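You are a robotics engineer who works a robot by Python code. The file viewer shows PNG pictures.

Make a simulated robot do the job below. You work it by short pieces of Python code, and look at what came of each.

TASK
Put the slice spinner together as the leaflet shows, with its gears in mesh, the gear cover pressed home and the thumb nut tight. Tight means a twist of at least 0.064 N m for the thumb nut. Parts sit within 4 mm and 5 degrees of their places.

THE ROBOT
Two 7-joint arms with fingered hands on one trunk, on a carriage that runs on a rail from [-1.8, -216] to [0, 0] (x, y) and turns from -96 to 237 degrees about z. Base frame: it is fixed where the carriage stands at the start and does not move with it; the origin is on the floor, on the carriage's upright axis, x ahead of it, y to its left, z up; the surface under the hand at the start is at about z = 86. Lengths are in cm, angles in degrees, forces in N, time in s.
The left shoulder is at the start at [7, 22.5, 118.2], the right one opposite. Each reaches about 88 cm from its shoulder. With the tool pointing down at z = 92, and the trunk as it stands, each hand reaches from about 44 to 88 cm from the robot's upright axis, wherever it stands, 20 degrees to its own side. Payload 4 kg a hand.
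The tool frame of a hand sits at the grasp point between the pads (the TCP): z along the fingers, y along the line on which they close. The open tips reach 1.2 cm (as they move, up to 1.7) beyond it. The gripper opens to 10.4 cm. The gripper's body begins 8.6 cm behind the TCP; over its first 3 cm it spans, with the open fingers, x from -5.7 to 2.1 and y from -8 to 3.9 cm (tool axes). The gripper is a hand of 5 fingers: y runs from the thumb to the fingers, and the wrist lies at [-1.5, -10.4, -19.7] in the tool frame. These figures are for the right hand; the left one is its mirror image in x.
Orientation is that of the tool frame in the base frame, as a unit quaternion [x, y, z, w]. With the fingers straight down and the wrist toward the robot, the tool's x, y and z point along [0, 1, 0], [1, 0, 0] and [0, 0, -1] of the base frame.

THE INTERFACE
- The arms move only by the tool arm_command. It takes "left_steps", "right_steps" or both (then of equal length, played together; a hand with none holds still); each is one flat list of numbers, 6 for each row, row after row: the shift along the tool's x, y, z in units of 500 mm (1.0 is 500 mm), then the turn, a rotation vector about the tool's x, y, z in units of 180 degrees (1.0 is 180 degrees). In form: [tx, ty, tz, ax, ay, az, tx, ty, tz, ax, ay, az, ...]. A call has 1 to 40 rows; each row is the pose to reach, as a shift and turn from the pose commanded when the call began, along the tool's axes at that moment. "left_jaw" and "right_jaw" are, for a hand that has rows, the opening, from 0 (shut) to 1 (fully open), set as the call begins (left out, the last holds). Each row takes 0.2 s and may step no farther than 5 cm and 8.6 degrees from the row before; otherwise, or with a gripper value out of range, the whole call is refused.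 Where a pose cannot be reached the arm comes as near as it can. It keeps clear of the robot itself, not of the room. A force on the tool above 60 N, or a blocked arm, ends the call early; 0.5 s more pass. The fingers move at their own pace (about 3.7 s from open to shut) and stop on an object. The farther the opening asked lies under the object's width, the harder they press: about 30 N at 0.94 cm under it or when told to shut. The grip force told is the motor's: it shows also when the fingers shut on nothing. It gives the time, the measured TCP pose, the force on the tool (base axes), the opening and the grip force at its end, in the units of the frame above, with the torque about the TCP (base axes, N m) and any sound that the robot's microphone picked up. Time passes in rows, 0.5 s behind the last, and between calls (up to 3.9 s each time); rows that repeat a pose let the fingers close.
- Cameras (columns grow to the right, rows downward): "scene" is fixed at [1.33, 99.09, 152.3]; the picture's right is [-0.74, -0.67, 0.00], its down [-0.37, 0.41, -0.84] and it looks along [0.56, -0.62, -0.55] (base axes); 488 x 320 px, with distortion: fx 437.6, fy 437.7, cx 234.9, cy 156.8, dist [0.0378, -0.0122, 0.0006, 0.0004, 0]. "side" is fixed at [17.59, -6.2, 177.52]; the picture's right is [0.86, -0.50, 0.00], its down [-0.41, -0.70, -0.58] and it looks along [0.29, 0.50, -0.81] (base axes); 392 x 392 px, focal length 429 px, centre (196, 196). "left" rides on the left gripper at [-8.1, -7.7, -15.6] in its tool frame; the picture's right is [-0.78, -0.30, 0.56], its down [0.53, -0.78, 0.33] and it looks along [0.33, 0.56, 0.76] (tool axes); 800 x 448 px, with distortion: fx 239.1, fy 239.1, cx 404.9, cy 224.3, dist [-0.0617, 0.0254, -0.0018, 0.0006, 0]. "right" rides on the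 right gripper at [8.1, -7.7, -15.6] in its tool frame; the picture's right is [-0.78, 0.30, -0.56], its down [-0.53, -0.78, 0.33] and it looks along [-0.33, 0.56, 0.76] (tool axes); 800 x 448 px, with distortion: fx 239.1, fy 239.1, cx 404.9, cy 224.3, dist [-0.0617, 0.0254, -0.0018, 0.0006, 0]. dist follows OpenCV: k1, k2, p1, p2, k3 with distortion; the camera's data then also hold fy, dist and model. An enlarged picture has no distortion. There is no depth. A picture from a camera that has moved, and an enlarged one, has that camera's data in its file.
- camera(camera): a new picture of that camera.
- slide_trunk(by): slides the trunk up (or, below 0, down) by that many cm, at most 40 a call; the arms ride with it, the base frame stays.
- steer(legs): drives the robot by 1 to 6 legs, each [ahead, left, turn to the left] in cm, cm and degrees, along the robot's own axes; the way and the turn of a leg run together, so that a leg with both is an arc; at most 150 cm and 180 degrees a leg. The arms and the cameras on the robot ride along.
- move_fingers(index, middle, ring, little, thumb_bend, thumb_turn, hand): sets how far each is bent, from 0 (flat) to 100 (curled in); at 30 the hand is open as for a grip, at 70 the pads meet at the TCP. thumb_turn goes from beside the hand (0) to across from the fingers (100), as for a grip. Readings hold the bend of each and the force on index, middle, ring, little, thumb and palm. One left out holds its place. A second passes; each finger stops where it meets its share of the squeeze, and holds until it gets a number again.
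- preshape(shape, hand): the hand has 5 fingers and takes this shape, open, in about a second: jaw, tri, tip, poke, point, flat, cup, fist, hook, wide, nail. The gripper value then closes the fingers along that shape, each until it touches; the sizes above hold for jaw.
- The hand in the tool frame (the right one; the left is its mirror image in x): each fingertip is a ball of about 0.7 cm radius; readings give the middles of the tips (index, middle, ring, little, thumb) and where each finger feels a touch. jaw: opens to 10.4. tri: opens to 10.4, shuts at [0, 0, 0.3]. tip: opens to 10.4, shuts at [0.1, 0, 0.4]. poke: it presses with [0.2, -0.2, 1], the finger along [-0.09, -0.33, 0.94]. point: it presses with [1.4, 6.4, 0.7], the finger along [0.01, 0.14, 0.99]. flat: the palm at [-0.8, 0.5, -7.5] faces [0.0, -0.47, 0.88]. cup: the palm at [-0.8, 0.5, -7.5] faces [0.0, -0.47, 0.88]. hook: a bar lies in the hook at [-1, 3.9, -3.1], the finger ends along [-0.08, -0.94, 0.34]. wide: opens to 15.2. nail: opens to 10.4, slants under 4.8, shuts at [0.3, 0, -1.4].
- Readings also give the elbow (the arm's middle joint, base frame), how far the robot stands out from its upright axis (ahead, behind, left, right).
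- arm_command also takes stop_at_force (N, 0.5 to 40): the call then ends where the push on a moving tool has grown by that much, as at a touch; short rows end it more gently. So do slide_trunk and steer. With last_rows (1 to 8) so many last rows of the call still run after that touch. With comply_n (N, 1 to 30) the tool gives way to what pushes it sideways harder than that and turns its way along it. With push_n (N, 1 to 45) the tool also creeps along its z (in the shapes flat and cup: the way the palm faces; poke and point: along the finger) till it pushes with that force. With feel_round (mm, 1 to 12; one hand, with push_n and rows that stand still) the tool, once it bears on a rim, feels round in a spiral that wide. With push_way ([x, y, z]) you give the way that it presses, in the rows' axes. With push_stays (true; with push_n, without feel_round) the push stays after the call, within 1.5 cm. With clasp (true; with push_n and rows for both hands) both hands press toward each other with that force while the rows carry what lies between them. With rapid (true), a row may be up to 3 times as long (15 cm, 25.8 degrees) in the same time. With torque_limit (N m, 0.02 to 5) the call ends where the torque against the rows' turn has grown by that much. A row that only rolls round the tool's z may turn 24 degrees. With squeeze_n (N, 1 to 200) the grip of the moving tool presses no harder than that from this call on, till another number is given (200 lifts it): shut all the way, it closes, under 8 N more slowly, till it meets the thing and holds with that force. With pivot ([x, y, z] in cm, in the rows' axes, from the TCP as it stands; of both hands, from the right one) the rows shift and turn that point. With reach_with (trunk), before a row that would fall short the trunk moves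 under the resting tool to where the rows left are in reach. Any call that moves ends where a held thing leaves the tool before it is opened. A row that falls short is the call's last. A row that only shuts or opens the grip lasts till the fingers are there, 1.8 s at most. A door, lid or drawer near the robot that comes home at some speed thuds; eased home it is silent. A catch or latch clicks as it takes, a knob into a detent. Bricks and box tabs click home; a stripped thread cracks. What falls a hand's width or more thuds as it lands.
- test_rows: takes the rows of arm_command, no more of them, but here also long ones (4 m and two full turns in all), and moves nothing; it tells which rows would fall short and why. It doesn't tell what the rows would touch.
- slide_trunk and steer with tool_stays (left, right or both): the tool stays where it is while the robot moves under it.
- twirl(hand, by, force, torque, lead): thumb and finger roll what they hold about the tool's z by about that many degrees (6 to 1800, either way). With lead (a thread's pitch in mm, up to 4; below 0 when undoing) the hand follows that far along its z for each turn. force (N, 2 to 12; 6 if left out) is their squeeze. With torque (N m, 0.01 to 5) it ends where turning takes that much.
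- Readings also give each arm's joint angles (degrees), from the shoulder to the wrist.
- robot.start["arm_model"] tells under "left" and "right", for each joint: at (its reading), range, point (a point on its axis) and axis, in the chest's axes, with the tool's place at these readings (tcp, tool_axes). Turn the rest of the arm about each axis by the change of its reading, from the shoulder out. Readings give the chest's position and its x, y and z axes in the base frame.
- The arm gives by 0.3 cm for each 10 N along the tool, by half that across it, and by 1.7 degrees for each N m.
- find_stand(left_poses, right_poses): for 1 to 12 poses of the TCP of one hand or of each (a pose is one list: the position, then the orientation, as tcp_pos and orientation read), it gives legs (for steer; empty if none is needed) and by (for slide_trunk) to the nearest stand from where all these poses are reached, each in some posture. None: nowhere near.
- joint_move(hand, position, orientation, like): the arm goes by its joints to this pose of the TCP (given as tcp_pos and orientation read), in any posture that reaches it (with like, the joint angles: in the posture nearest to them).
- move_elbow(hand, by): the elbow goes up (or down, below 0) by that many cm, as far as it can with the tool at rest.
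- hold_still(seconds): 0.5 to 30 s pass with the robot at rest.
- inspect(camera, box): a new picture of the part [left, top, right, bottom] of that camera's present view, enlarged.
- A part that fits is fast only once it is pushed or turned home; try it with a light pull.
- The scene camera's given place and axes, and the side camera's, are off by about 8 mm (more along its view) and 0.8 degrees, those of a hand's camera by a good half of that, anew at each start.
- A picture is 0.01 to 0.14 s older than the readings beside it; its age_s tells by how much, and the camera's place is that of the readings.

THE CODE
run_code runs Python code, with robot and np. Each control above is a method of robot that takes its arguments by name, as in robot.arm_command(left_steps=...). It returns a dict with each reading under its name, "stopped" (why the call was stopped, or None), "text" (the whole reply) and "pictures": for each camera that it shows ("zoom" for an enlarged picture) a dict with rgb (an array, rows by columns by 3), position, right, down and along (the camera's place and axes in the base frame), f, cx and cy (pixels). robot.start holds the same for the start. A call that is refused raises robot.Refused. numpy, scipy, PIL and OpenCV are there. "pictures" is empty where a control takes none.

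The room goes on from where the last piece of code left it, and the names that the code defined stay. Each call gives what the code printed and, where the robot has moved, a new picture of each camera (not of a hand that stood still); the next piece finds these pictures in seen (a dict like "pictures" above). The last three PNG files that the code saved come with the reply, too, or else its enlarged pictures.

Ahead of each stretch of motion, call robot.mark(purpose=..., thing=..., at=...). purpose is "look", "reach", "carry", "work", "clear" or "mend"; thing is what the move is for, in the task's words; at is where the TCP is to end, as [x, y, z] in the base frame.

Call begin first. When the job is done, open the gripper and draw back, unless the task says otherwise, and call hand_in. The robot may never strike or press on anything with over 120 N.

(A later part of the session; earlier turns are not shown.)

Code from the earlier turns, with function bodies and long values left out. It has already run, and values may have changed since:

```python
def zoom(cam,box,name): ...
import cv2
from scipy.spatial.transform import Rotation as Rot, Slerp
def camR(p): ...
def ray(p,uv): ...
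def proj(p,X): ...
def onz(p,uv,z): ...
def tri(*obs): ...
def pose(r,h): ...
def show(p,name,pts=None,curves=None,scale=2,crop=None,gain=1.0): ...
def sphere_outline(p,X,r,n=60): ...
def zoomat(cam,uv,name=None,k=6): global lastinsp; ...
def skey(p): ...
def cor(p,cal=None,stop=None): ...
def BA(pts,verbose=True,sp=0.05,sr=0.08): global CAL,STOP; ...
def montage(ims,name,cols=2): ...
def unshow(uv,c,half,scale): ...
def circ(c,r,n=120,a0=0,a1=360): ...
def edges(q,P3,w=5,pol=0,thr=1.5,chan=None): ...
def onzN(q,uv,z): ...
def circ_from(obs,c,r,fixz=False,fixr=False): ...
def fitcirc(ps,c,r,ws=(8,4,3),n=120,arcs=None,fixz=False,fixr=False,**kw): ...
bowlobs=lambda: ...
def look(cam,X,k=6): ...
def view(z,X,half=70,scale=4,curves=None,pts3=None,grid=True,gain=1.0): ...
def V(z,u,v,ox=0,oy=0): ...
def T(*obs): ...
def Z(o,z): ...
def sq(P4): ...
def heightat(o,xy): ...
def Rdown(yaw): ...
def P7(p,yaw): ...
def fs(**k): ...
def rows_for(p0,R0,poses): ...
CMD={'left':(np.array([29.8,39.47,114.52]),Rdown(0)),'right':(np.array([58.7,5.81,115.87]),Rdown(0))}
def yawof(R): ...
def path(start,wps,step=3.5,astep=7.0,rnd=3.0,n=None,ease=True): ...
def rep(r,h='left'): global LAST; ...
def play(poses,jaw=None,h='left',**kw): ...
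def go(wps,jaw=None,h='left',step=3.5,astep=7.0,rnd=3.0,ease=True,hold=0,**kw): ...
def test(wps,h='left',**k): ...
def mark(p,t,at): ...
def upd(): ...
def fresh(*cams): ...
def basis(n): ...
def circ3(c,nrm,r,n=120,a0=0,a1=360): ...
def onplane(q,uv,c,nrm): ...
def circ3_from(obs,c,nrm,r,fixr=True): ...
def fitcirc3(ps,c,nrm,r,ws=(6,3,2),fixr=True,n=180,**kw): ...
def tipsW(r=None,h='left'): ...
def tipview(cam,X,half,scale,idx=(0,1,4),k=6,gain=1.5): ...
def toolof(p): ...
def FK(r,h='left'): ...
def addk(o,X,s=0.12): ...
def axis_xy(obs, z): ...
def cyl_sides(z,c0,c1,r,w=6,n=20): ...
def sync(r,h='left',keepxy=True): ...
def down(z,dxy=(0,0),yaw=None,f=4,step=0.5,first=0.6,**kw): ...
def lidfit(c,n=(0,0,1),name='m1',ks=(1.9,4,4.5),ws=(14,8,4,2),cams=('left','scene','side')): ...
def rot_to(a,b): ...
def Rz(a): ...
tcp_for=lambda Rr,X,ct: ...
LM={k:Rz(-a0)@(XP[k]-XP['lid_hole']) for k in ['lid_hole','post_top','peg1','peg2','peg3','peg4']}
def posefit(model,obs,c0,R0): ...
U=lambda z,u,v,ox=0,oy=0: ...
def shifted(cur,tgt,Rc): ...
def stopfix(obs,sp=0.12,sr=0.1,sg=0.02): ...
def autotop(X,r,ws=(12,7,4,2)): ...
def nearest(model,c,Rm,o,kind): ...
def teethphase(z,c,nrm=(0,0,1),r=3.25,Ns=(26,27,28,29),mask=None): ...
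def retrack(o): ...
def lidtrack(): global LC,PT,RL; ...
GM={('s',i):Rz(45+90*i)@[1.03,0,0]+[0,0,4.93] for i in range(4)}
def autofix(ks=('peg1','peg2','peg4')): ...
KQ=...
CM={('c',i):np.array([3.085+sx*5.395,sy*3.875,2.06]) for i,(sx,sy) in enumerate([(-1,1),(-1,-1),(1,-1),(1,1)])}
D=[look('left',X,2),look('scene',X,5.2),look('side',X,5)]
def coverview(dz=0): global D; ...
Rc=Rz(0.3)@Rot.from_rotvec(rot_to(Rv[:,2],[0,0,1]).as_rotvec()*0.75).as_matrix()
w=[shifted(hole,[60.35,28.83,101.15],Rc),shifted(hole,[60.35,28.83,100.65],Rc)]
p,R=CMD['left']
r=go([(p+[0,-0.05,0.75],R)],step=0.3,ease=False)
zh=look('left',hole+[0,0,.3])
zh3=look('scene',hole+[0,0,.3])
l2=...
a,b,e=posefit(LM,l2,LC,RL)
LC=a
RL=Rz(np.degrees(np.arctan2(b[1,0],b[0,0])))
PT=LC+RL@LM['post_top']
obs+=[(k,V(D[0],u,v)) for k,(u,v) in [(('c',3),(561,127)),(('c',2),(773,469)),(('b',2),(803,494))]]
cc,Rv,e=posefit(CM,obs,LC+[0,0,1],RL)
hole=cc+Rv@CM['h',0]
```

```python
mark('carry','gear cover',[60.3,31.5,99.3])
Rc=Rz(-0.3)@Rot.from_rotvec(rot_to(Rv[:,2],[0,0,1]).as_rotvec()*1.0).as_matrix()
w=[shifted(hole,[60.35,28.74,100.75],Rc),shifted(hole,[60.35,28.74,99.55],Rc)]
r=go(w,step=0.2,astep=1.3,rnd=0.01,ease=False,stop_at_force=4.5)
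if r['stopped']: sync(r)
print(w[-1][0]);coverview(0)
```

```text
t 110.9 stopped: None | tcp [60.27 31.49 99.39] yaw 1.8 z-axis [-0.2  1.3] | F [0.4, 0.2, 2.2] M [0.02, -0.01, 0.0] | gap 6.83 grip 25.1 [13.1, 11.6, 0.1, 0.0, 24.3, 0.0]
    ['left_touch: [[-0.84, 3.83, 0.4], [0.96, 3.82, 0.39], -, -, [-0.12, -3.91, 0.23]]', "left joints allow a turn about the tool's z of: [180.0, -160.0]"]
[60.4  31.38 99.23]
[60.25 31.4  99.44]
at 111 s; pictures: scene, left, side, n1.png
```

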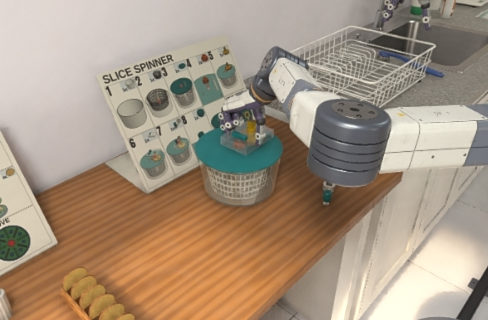

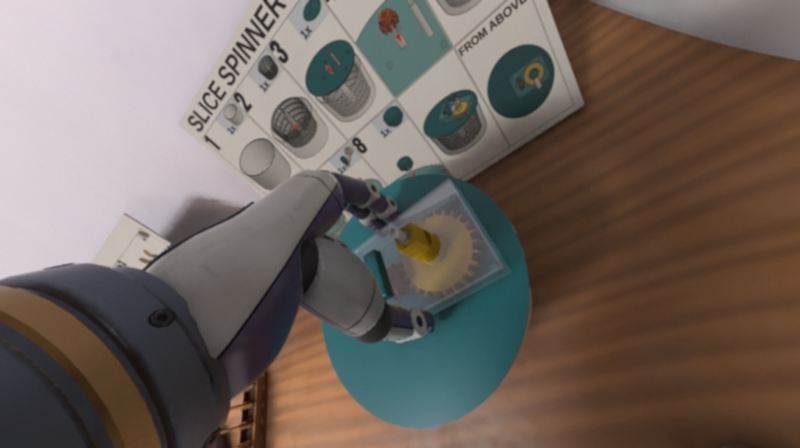

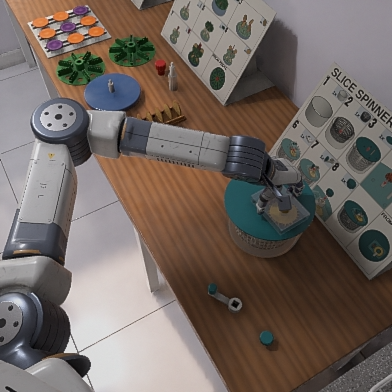

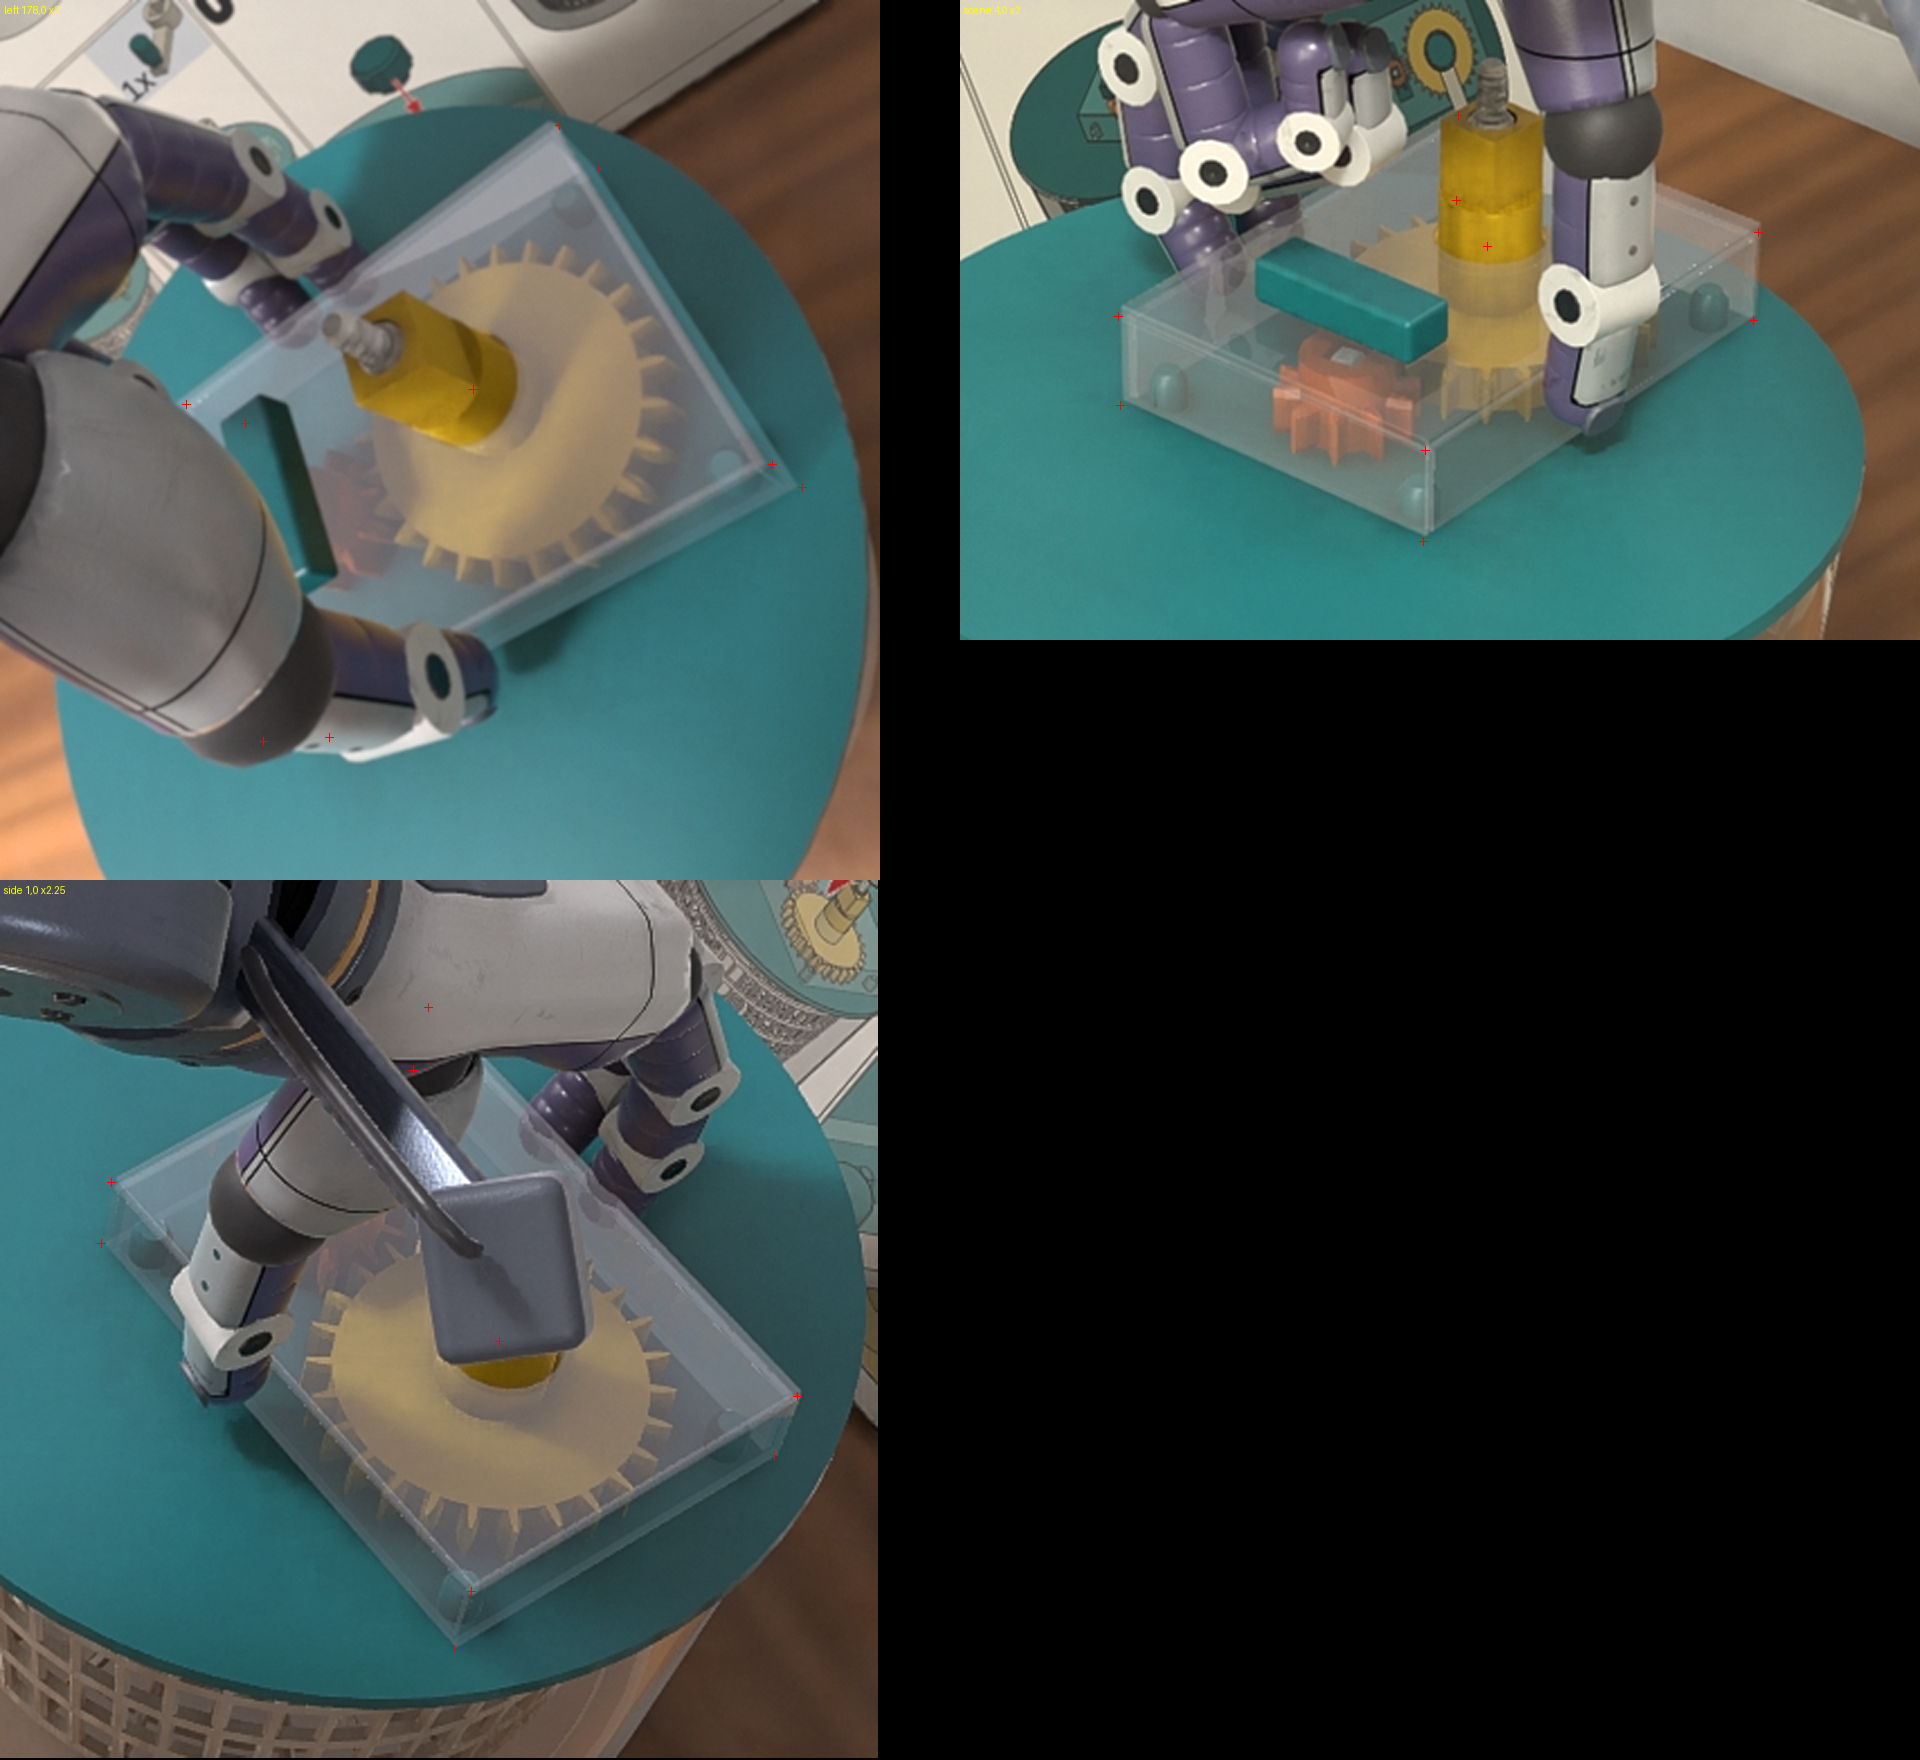

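```python
mark('work','gear cover',CMD['left'][0]-[0,0,0.3])
R=CMD['left'][1]
r=play([CMD['left']]*7,push_n=20,push_way=[float(v) for v in R.T@[0,0,-1]])
print(r['left_fingertips']);coverview(0)
```

```text
t 112.4 stopped: None | tcp [60.26 31.34 99.12] yaw 1.9 z-axis [0.1 1.1] | F [-0.6, 2.6, 20.1] M [0.04, 0.11, 0.03] | gap 6.81 grip 25.2 [12.6, 12.8, 0.0, 0.0, 25.4, 0.1]
    ['left_mean force: [-0.46, 2.73, 14.63]', 'left_touch: [[-0.84, 3.85, 0.44], [0.96, 3.83, 0.39], -, -, [0.02, -3.97, 0.2]]', 'right_mean force: [0.06, 0.02, 0.08]', "left joints allow a turn about the tool's z of: [180.0, -150.0]", 'heard: snap']
[[-0.77, 4.23, 0.44], [1.0, 4.33, 0.33], [2.5, -0.47, -6.49], [3.66, -0.47, -7.18], [0.02, -4.4, 0.29]]
[60.27 31.38 99.07]
at 112 s; pictures: scene, side, n1.png
```

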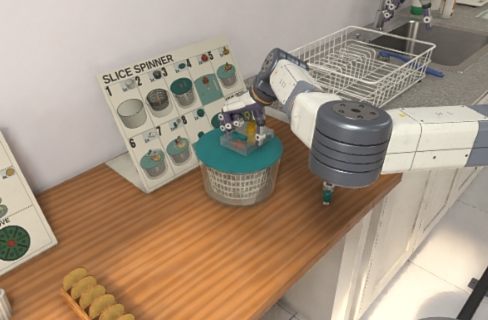

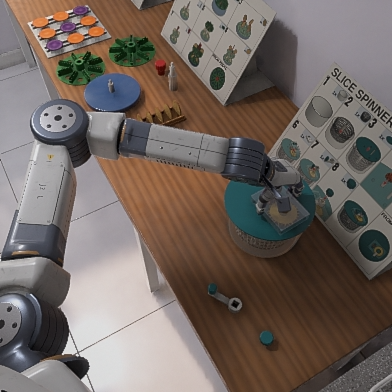

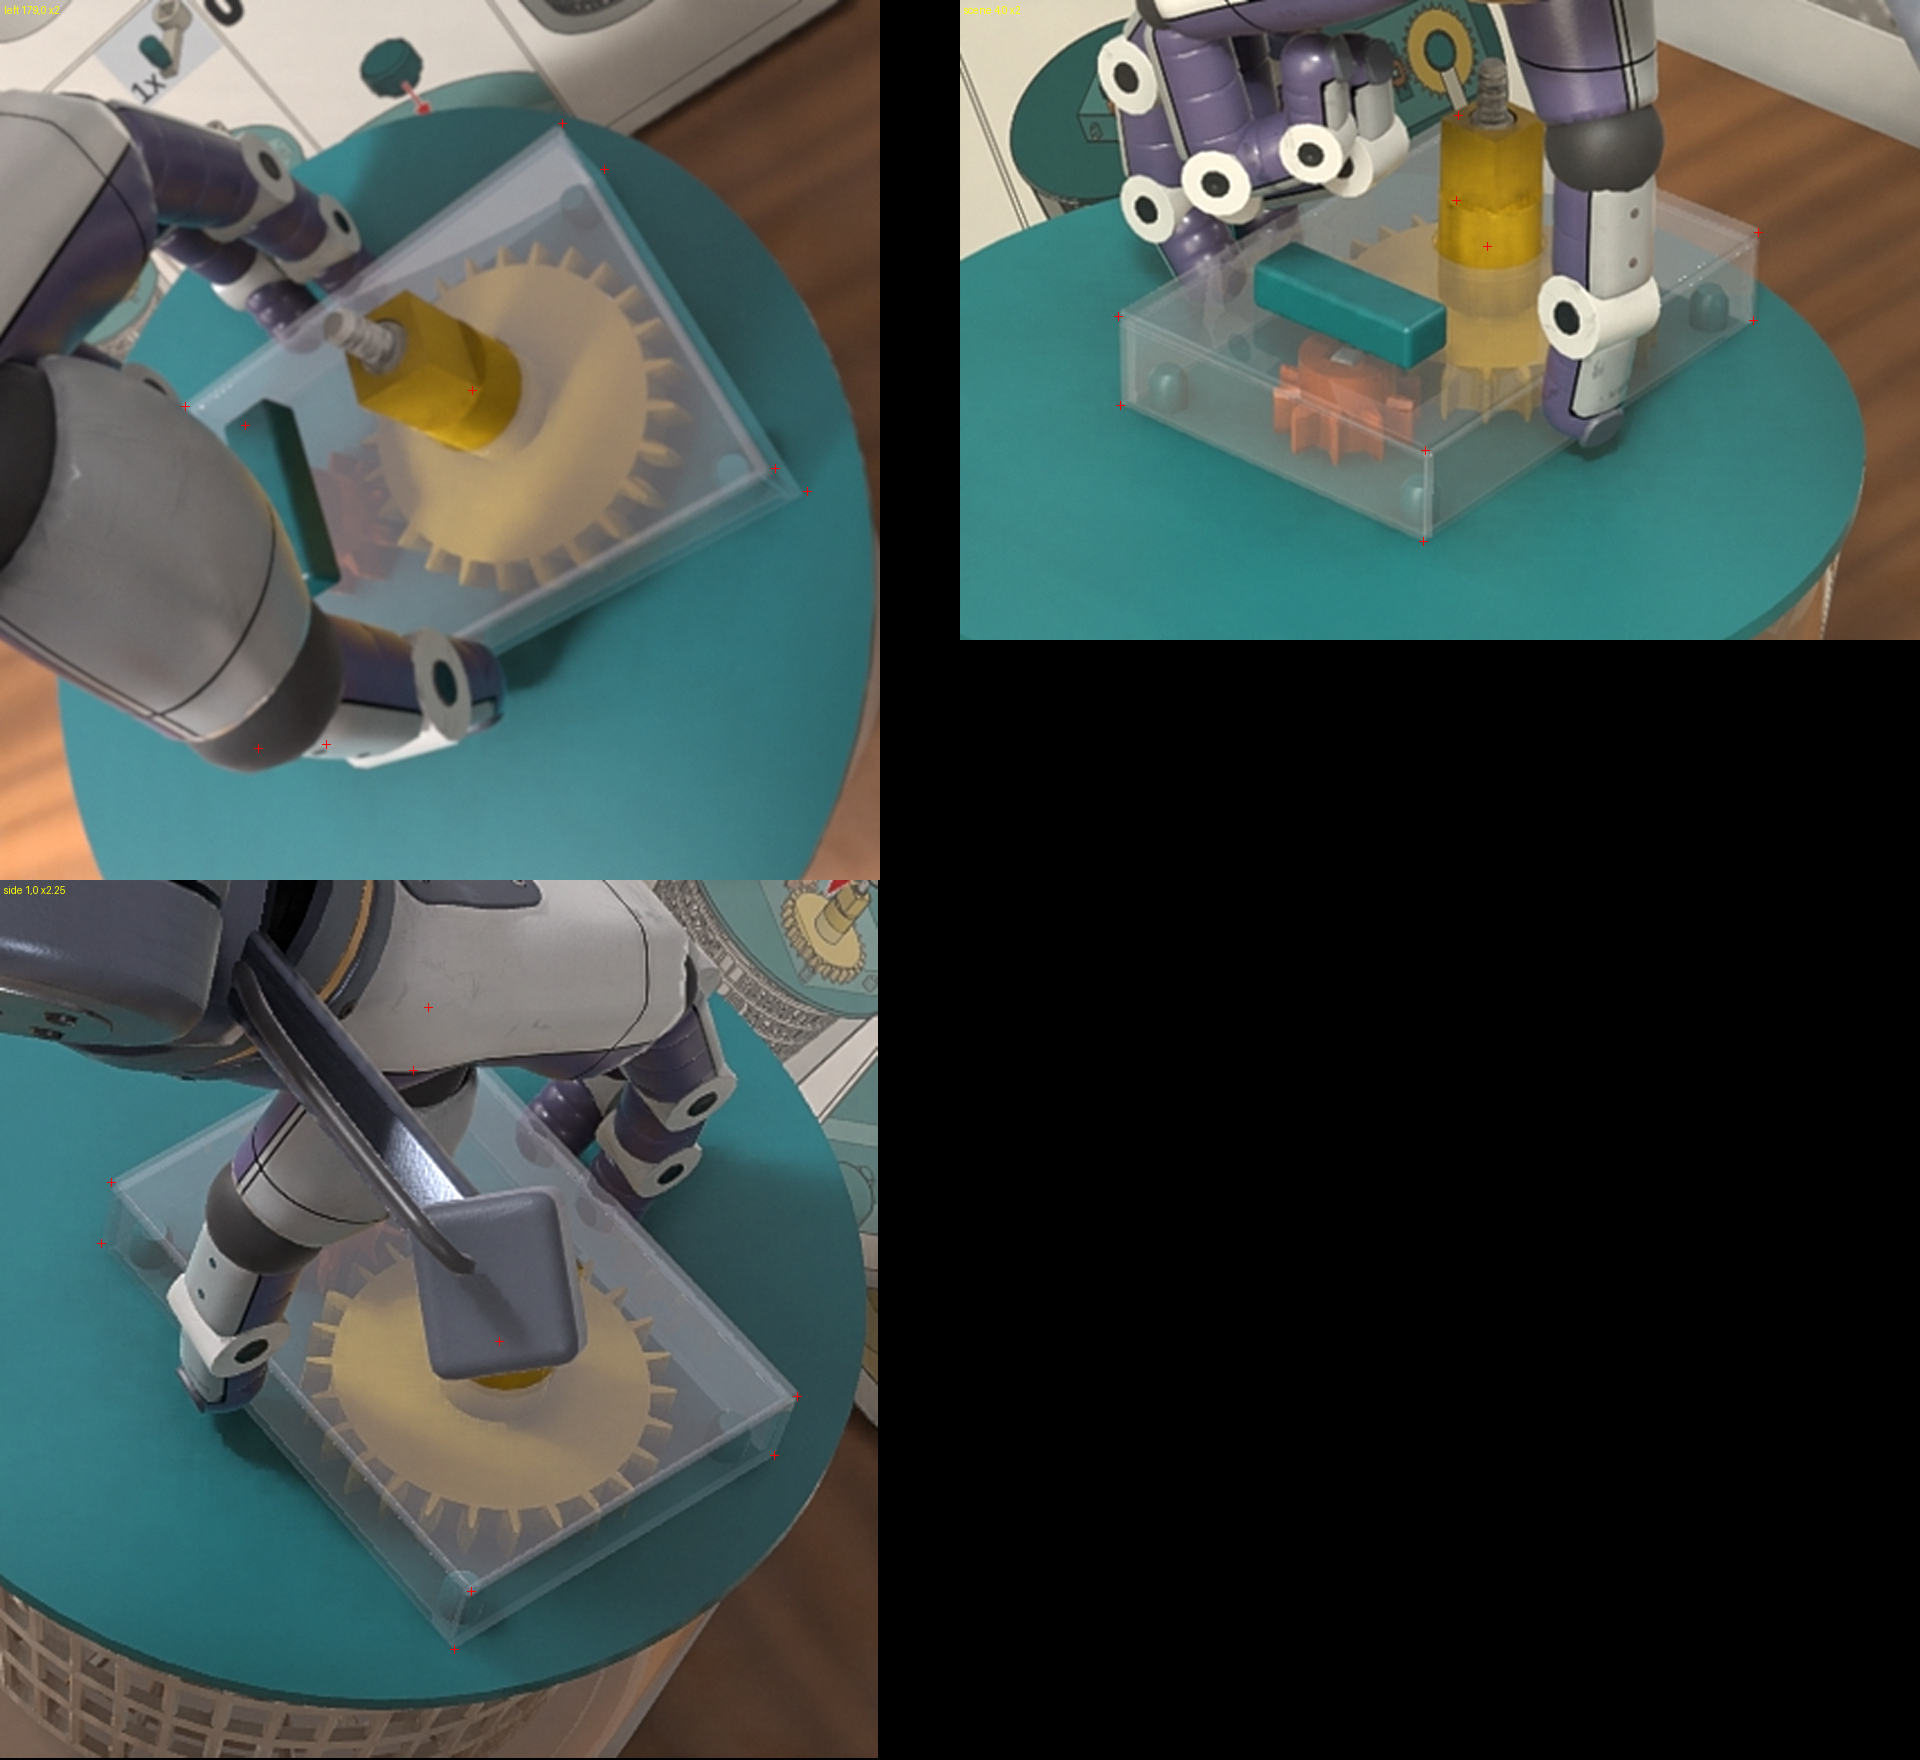

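```python
r=rep(robot.hold_still(seconds=0.5))
```

```text
t 112.9 stopped: None | tcp [60.26 31.34 99.12] yaw 1.9 z-axis [0.1 1.1] | F [-1.4, 2.8, 19.5] M [-0.01, 0.16, 0.07] | gap 6.81 grip 24.8 [12.2, 12.5, 0.0, 0.0, 25.7, 0.1]
    ['left_mean force: [-0.92, 3.01, 20.04]', 'left_touch: [[-0.83, 3.71, 0.44], [1.1, 3.79, 0.48], -, -, [-0.04, -4.11, 0.19]]', 'right_mean force: [0.19, -0.02, -0.17]']
at 113 s; pictures: scene, side
```

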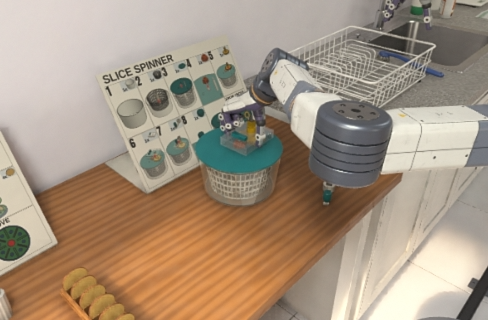

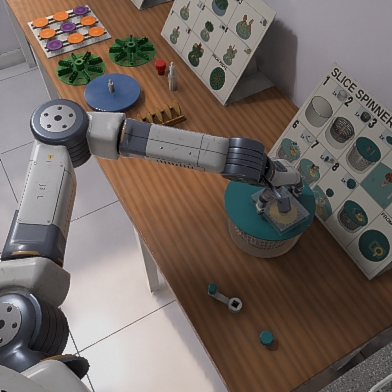

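```python
p,R=CMD['left'];p=np.array([p[0],p[1],98.52]);CMD['left']=(p,R);D0=D
mark('work','gear cover',[60.3,31.4,99.5])
r=go([(p+[0,0.05,0.98],R)],step=0.33,ease=False,hold=3)
fresh('left');X=LC+RL@[3.085,0,1];z=look('scene',X,6)
def shift(a,b,box):
    x0,y0,x1,y1=box;up=lambda a:cv2.resize(a,None,fx=5,fy=5,interpolation=cv2.INTER_CUBIC)
    m=cv2.matchTemplate(up(b['rgb'][y0-20:y1+20,x0-20:x1+20]),up(a['rgb'][y0:y1,x0:x1]),cv2.TM_CCOEFF_NORMED);_,mx,_,l=cv2.minMaxLoc(m);return (np.array(l)/5-20),round(mx,2)
print('handle',shift(D0[1],z,(145,120,245,186)),'post',shift(D0[1],z,(250,28,282,70)),'lid edge',shift(D0[1],z,(410,240,458,295)))
```

```text
t 114.2 stopped: None | tcp [60.26 31.57 99.34] yaw 1.9 z-axis [-0.2  1.1] | F [1.6, 0.8, 4.6] M [-0.01, -0.03, 0.0] | gap 6.86 grip 24.6 [12.8, 12.7, 0.0, 0.0, 24.5, 0.0]
    ['left_mean force: [0.52, 0.85, 4.84]', 'left_touch: [[-0.83, 3.95, 0.44], [0.97, 3.83, 0.47], -, -, [0.0, -4.03, 0.18]]', 'right_mean force: [0.17, 0.19, -0.19]', "left joints allow a turn about the tool's z of: [180.0, -150.0]"]
handle (array([0., 0.]), 1.0) post (array([0., 0.]), 0.99) lid edge (array([0., 0.]), 1.0)
at 114 s; pictures: scene, side, 397_zoom.png
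```

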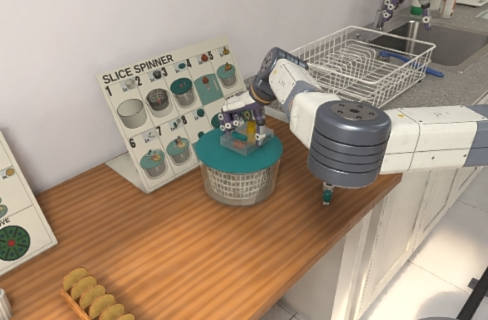

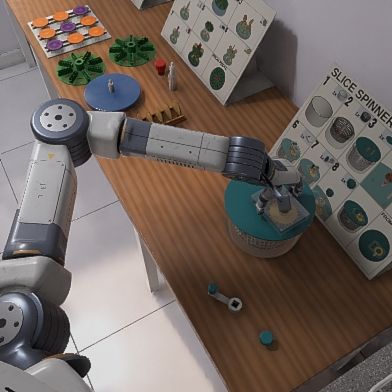

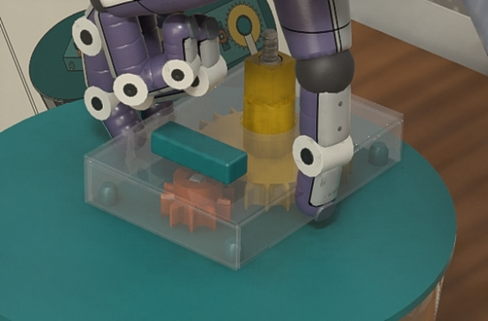

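```python
p,R=CMD['left'];p=np.array([p[0],p[1],99.15]);CMD['left']=(p,R)
r=go([(p+[0,0,0.58],R)],step=0.3,ease=False,hold=3)
z=look('scene',X,6)
print('handle',shift(D0[1],z,(145,120,245,186)),'post',shift(D0[1],z,(250,28,282,70)),'lid edge',shift(D0[1],z,(410,240,458,295)),'peg3',shift(D0[1],z,(90,178,118,210)),'peg4',shift(D0[1],z,(360,138,388,170)))
```

```text
t 115.3 stopped: None | tcp [60.28 31.42 99.44] yaw 1.9 z-axis [-0.4  1.2] | F [0.1, -0.2, -2.6] M [0.01, -0.01, -0.01] | gap 6.81 grip 24.9 [12.7, 12.3, 0.0, 0.0, 24.9, 0.0]
    ['left_mean force: [-0.3, 0.25, -2.37]', 'left_touch: [[-0.82, 3.78, 0.37], [0.99, 3.79, 0.39], -, -, [-0.03, -4.04, 0.21]]', 'right_mean force: [0.57, -0.09, -0.65]', "left joints allow a turn about the tool's z of: [180.0, -160.0]"]
handle (array([ 0.6, -1.6]), 0.99) post (array([ 0. , -1.4]), 0.92) lid edge (array([ 0.4, -1.8]), 0.99) peg3 (array([ 0.8, -0.8]), 0.97) peg4 (array([ 1.4, -2. ]), 0.95)
at 115 s; pictures: scene, side, 400_zoom.png
```

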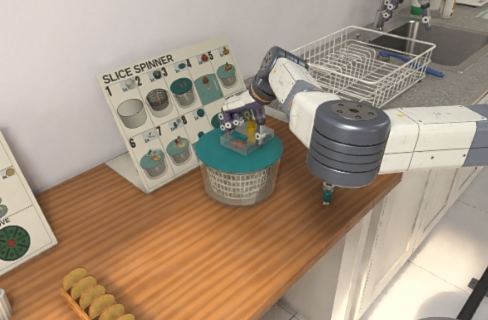

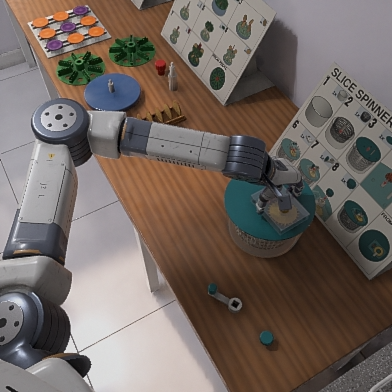

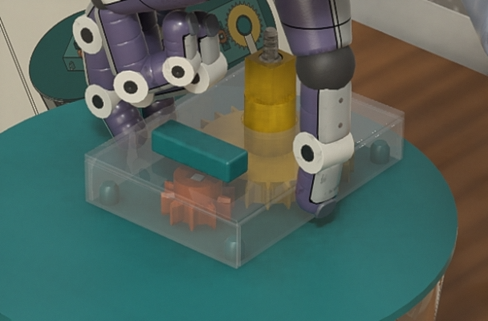

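```python
p,R=CMD['left'];kh=np.mean(KQ,0);y3=-30
w=[(p+[0,0,8],R),([kh[0]+1.0,kh[1]+0.5,106],y3+2),([kh[0]+0.2,kh[1],93],y3)]
tr=robot.test_rows(left_steps=rows_for(*CMD['left'],path(CMD['left'],w+[([kh[0]+0.2,kh[1],87.4],y3)],step=2.8)))['text'];print(tr)
assert tr.startswith('every row')
r=go([(p-[0,0,0.33],R)],step=0.2,ease=False)
mark('clear','gear cover',p+[0,0,8])
r=play([CMD['left']],jaw=0.83)
assert r['left_finger_gap']>8
mark('reach','crank',[kh[0],kh[1],87.4])
ps=path(CMD['left'],w,step=2.8,rnd=2.0);k=next(i for i,q in enumerate(ps) if q[0][2]>104.5)+1
r=play(ps,jaw=0.83)
print(r['left_elbow'],r['left_joint angles'])
fresh('left','scene','side')
X=PT-[0,0,1.6];D=[look('left',kh,4),look('scene',X),look('side',X)];print(toolof(D[0])[0])
G3=[Rz(88.4)@v+[PT[0],PT[1],97.63] for k,v in GM.items() if k[0]=='s']+[PT]
montage([view(D[0],kh,200,1.5,pts3=KQ),view(D[1],X,50,6,pts3=G3),view(D[2],X,50,6,pts3=G3)],'n1',3)
```

```text
every row is in reach
left fingertips at the last pose, as now bent (base frame): [[46.1, 16.9, 86.8], [47.0, 18.5, 86.8], [43.6, 22.2, 93.7], [44.2, 23.2, 94.3], [39.0, 21.9, 86.9]]
t 116.0 stopped: None | tcp [60.27 31.58 99.32] yaw 1.8 z-axis [-0.2  1.1] | F [0.8, 0.0, 1.7] M [0.0, -0.13, 0.0] | gap 6.75 grip 24.7 [13.1, 12.8, 0.0, 0.0, 24.7, 0.1]
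    ['left_touch: [[-0.77, 3.88, 0.43], [0.99, 3.72, 0.35], -, -, [0.03, -3.88, 0.17]]', "left joints allow a turn about the tool's z of: [180.0, -150.0]"]
t 117.3 stopped: None | tcp [60.28 31.61 99.15] yaw 1.9 z-axis [-0.4  1.2] | F [-0.7, 0.1, -0.2] M [-0.01, 0.01, -0.02] | gap 8.58 grip 0.0 [0.0, 0.0, 0.0, 0.0, 0.1, 0.1]
    ['left_mean force: [0.44, -0.23, 0.64]', 'right_mean force: [-0.29, -0.04, 0.13]', "left joints allow a turn about the tool's z of: [180.0, -150.0]"]
t 121.2 stopped: None | tcp [42.71 19.54 92.61] yaw -30.3 z-axis [-0.1  0.1] | F [-0.8, 0.1, -0.3] M [0.01, 0.02, 0.02] | gap 8.55 grip 0.1 [0.0, 0.0, 0.0, 0.0, 0.0, 0.0]
    ["left joints allow a turn about the tool's z of: [220.0, -110.0]"]
[19.73, 54.13, 118.34] [94.4, 71.2, -107.9, 136.4, 54.2, -51.2, 47.2]
[42.57 19.67 92.57]
at 121 s; pictures: scene, left, side, n1.png
```

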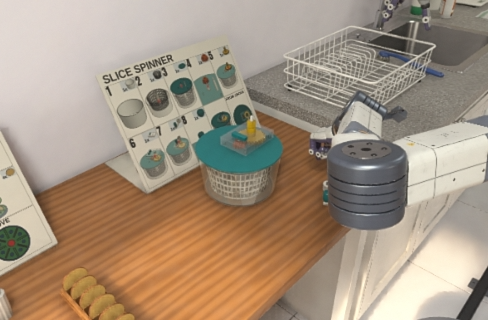

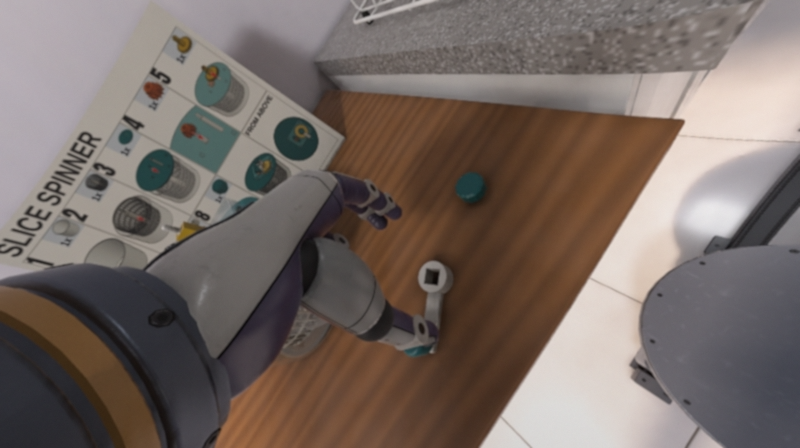

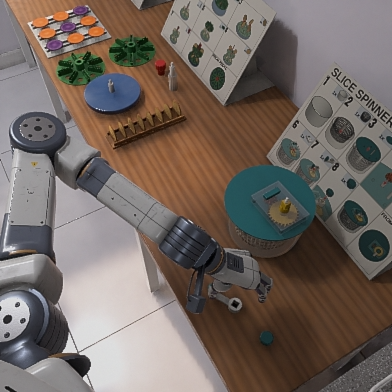

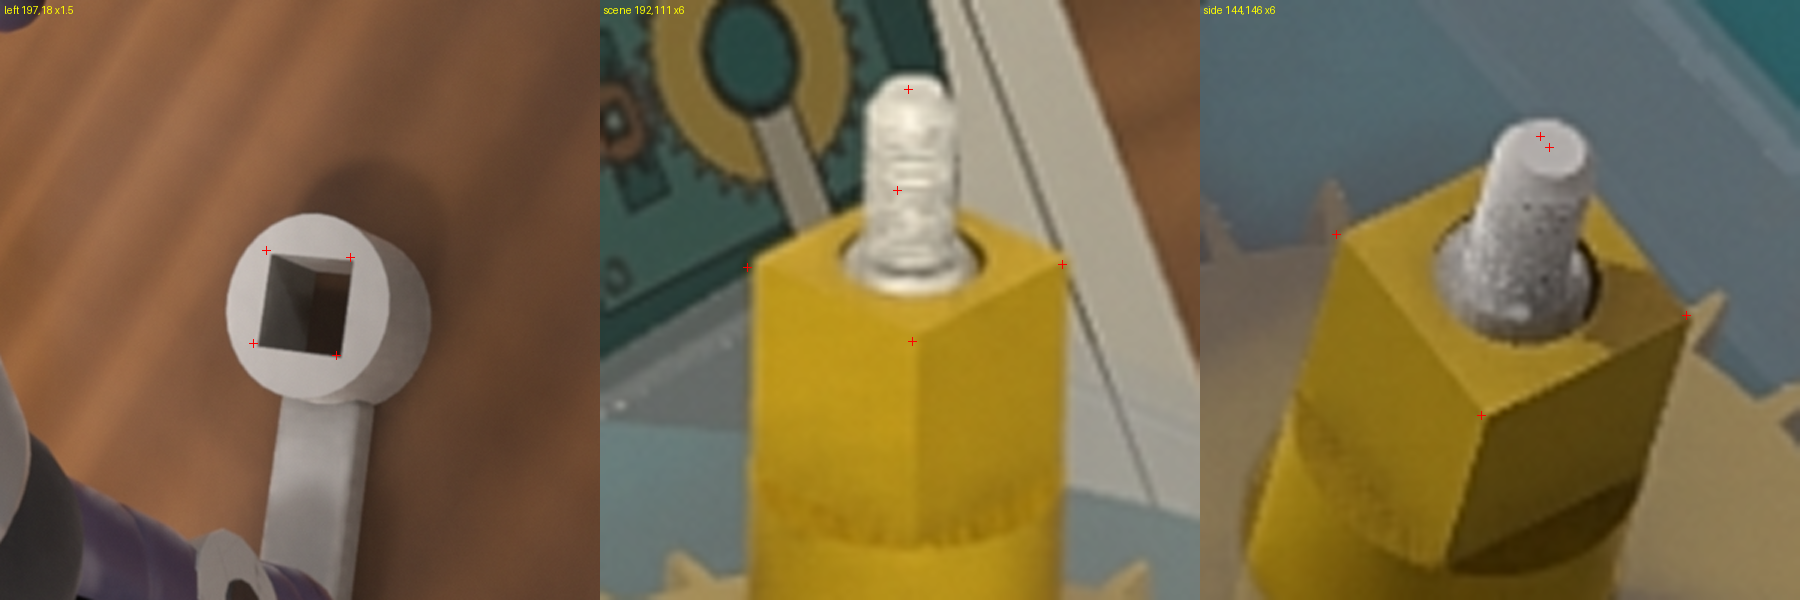

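```python
PT,e=T(V(D[1],913,88,600),V(D[2],1550,151,1200));print(PT,e)
gq=[T(V(D[1],753,265,600),V(D[2],1343,235,1200))[0],T(V(D[1],918,338,600),V(D[2],1484,417,1200))[0]]
gq=[Z(V(D[2],u,v,1200),102.58) for u,v in [(1343,235),(1484,417),(1689,318)]]+[Z(V(D[1],u,v,600),102.58) for u,v in [(753,265),(918,338),(1068,261)]]
print(np.array(gq),(gq[0]+gq[2])/2,(gq[3]+gq[5])/2,np.degrees(np.arctan2(*(gq[2]-gq[0])[1::-1]))+45,np.degrees(np.arctan2(*(gq[3]-gq[5])[1::-1]))-45)
print('hub',fitcirc([D[0]],kh,1.5,ws=(8,4,2),fixz=True)[:3])
p,R=CMD['left'];CMD['left']=(np.array([p[0],p[1],92.76]),R)
w=[([42.88,19.74,91.2],-10),([42.88,19.74,87.63],-10)]
test(w)
r=go(w,step=0.9,astep=6,rnd=0.5,jaw=0.39)
if not r['stopped'] and max(r['left_finger forces'])<1:
    r=play([CMD['left']],jaw=0.0,squeeze_n=14);print(r['left_fingertips'])
fresh('left');D=[look('left',kh,4),look('side',kh)];t,R=toolof(D[0]);print(t)
montage([view(D[0],kh,200,1.5,pts3=KQ),view(D[1],kh,100,3,pts3=KQ)],'n1',2)
```

```text
[ 60.36  28.76 103.87] [0.0, 0.0]
[[ 59.69  29.5  102.58]
 [ 59.62  28.06 102.58]
 [ 61.07  28.01 102.58]
 [ 61.09  29.47 102.58]
 [ 59.65  29.5  102.58]
 [ 59.6   28.05 102.58]] [ 60.38  28.76 102.58] [ 60.34  28.76 102.58] -2.201260039704998 -1.2516945929049115
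hub (array([42.64, 19.71, 87.76]), np.float64(1.4564226655981294), 0.0017137303057874753)
every row is in reach
t 123.5 stopped: None | tcp [42.72 19.83 87.61] yaw -10.1 z-axis [-0.  -0.2] | F [0.2, -0.4, -0.2] M [0.03, 0.03, 0.0] | gap 4.08 grip 0.0 [0.0, 0.1, 0.0, 0.0, 0.1, 0.1]
    ["left joints allow a turn about the tool's z of: [240.0, -90.0]"]
t 125.2 stopped: None | tcp [42.7  19.81 87.63] yaw -10.1 z-axis [-0.  -0.2] | F [0.5, 1.2, 1.0] M [-0.04, 0.02, 0.0] | gap 2.24 grip 9.9 [4.0, 5.3, 0.1, 0.0, 9.0, 0.0]
    ['left_mean force: [-0.08, -0.16, 0.29]', 'left_touch: [[-0.53, 1.3, 0.4], [0.64, 1.18, 0.44], -, -, [0.1, -1.59, 0.24]]', 'right_mean force: [-0.03, -0.13, 0.04]', "left joints allow a turn about the tool's z of: [240.0, -90.0]"]
[[-0.76, 1.75, 0.41], [0.83, 1.6, 0.38], [2.35, -0.63, -6.02], [3.64, -0.82, -6.6], [-0.01, -1.98, 0.33]]
[42.62 19.77 87.62]
at 125 s; pictures: scene, left, side, n1.png
```

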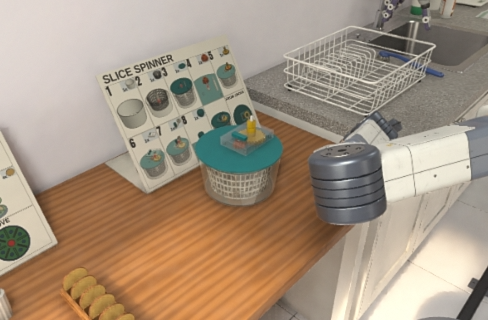

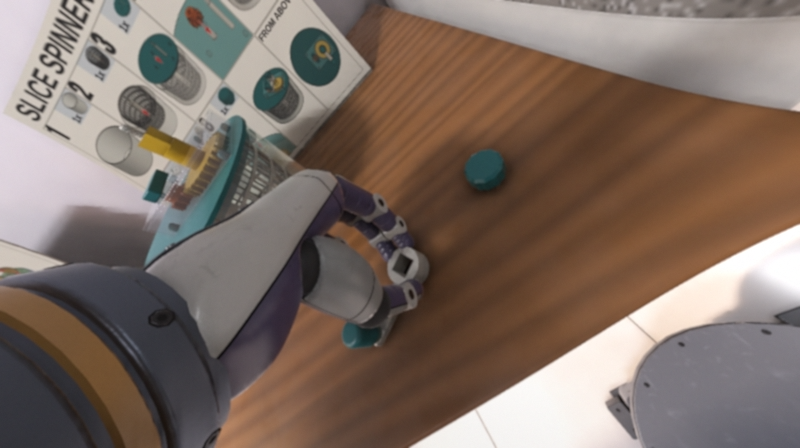

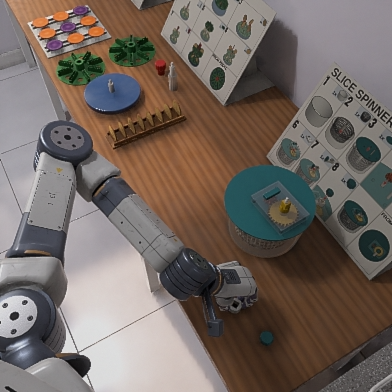

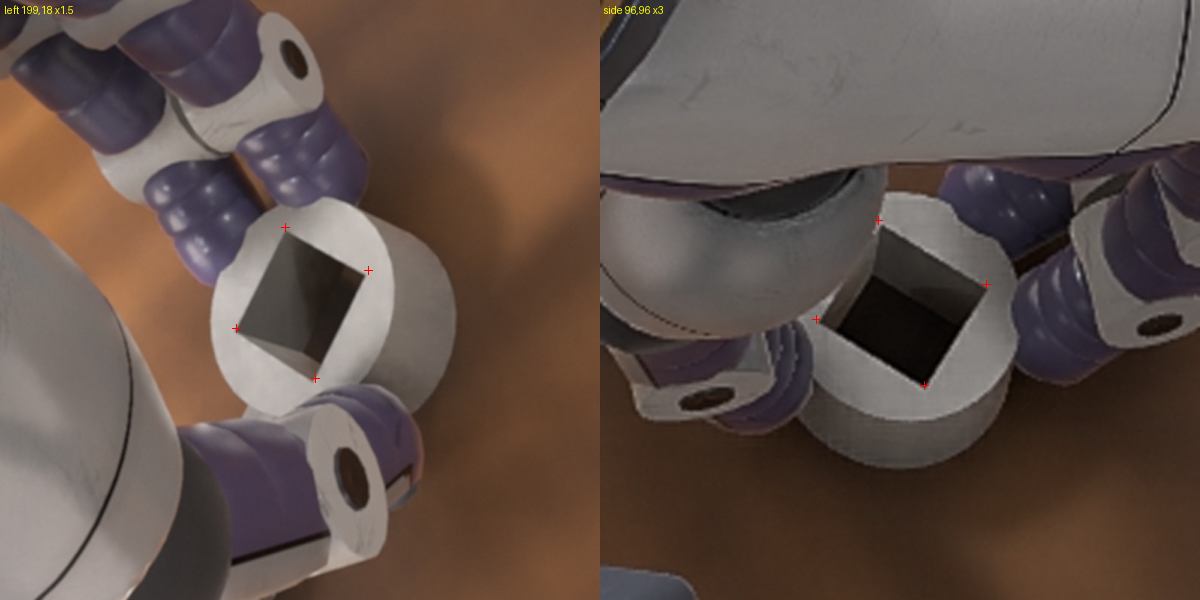

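```python
p,R=CMD['left'];y2=51.7
g=np.array([PT[0]+0.17,PT[1]+0.06]);mark('carry','crank',[PT[0],PT[1],102.45])
w=[(p+[0,0,12],-10),([50,23,107.3],22),([g[0],g[1],107.5],y2),([g[0],g[1],104.55],y2)]
test(w,step=2.6,astep=6,rnd=1.8)
r=go(w,step=2.6,astep=6,rnd=1.8)
fresh('left','scene','side')
X=PT+[0,0,-0.2];D=[look('left',X,5),look('scene',X),look('side',X)];t,R=toolof(D[0]);print(t,r['left_fingertips'],r['left_joint angles'])
KM={('s',i):Rz(45+90*i)@[1.068,0,0]+[0,0,1.5] for i in range(4)};KM['k',0]=np.array([5.82,0,3.4])
P3=[Rz(178.3)@v+[PT[0],PT[1],103.05] for v in KM.values()]+[PT]
montage([view(z,X,s,330/s,pts3=P3,gain=1.2) for z,s in zip(D,[220,55,55])],'n1',3)
X2=P3[4]-[0,0,1.5];D2=[look('left',X2,4),look('scene',X2),look('side',X2)]
montage([view(z,X2,s,220/s,pts3=P3,gain=1.2) for z,s in zip(D2,[220,55,55])],'n2',3)
```

```text
every row is in reach
t 129.5 stopped: None | tcp [ 60.33  28.75 104.8 ] yaw 51.6 z-axis [-0.1  0. ] | F [0.6, -0.9, 0.3] M [0.01, -0.02, -0.05] | gap 2.11 grip 10.7 [4.1, 5.6, 0.0, 0.0, 9.7, 0.1]
    ['left_touch: [[-0.6, 1.23, 0.34], [0.66, 1.17, 0.43], -, -, [-0.02, -1.51, 0.26]]', "left joints allow a turn about the tool's z of: [190.0, -110.0]"]
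[ 60.25  28.6  104.58] [[-0.76, 1.75, 0.41], [0.83, 1.6, 0.38], [2.49, -0.32, -6.63], [3.72, -0.48, -6.95], [-0.01, -1.98, 0.33]] [106.4, 45.6, -101.3, 98.5, 65.3, -97.0, 101.1]
at 130 s; pictures: scene, left, side, n1.png, n2.png
```

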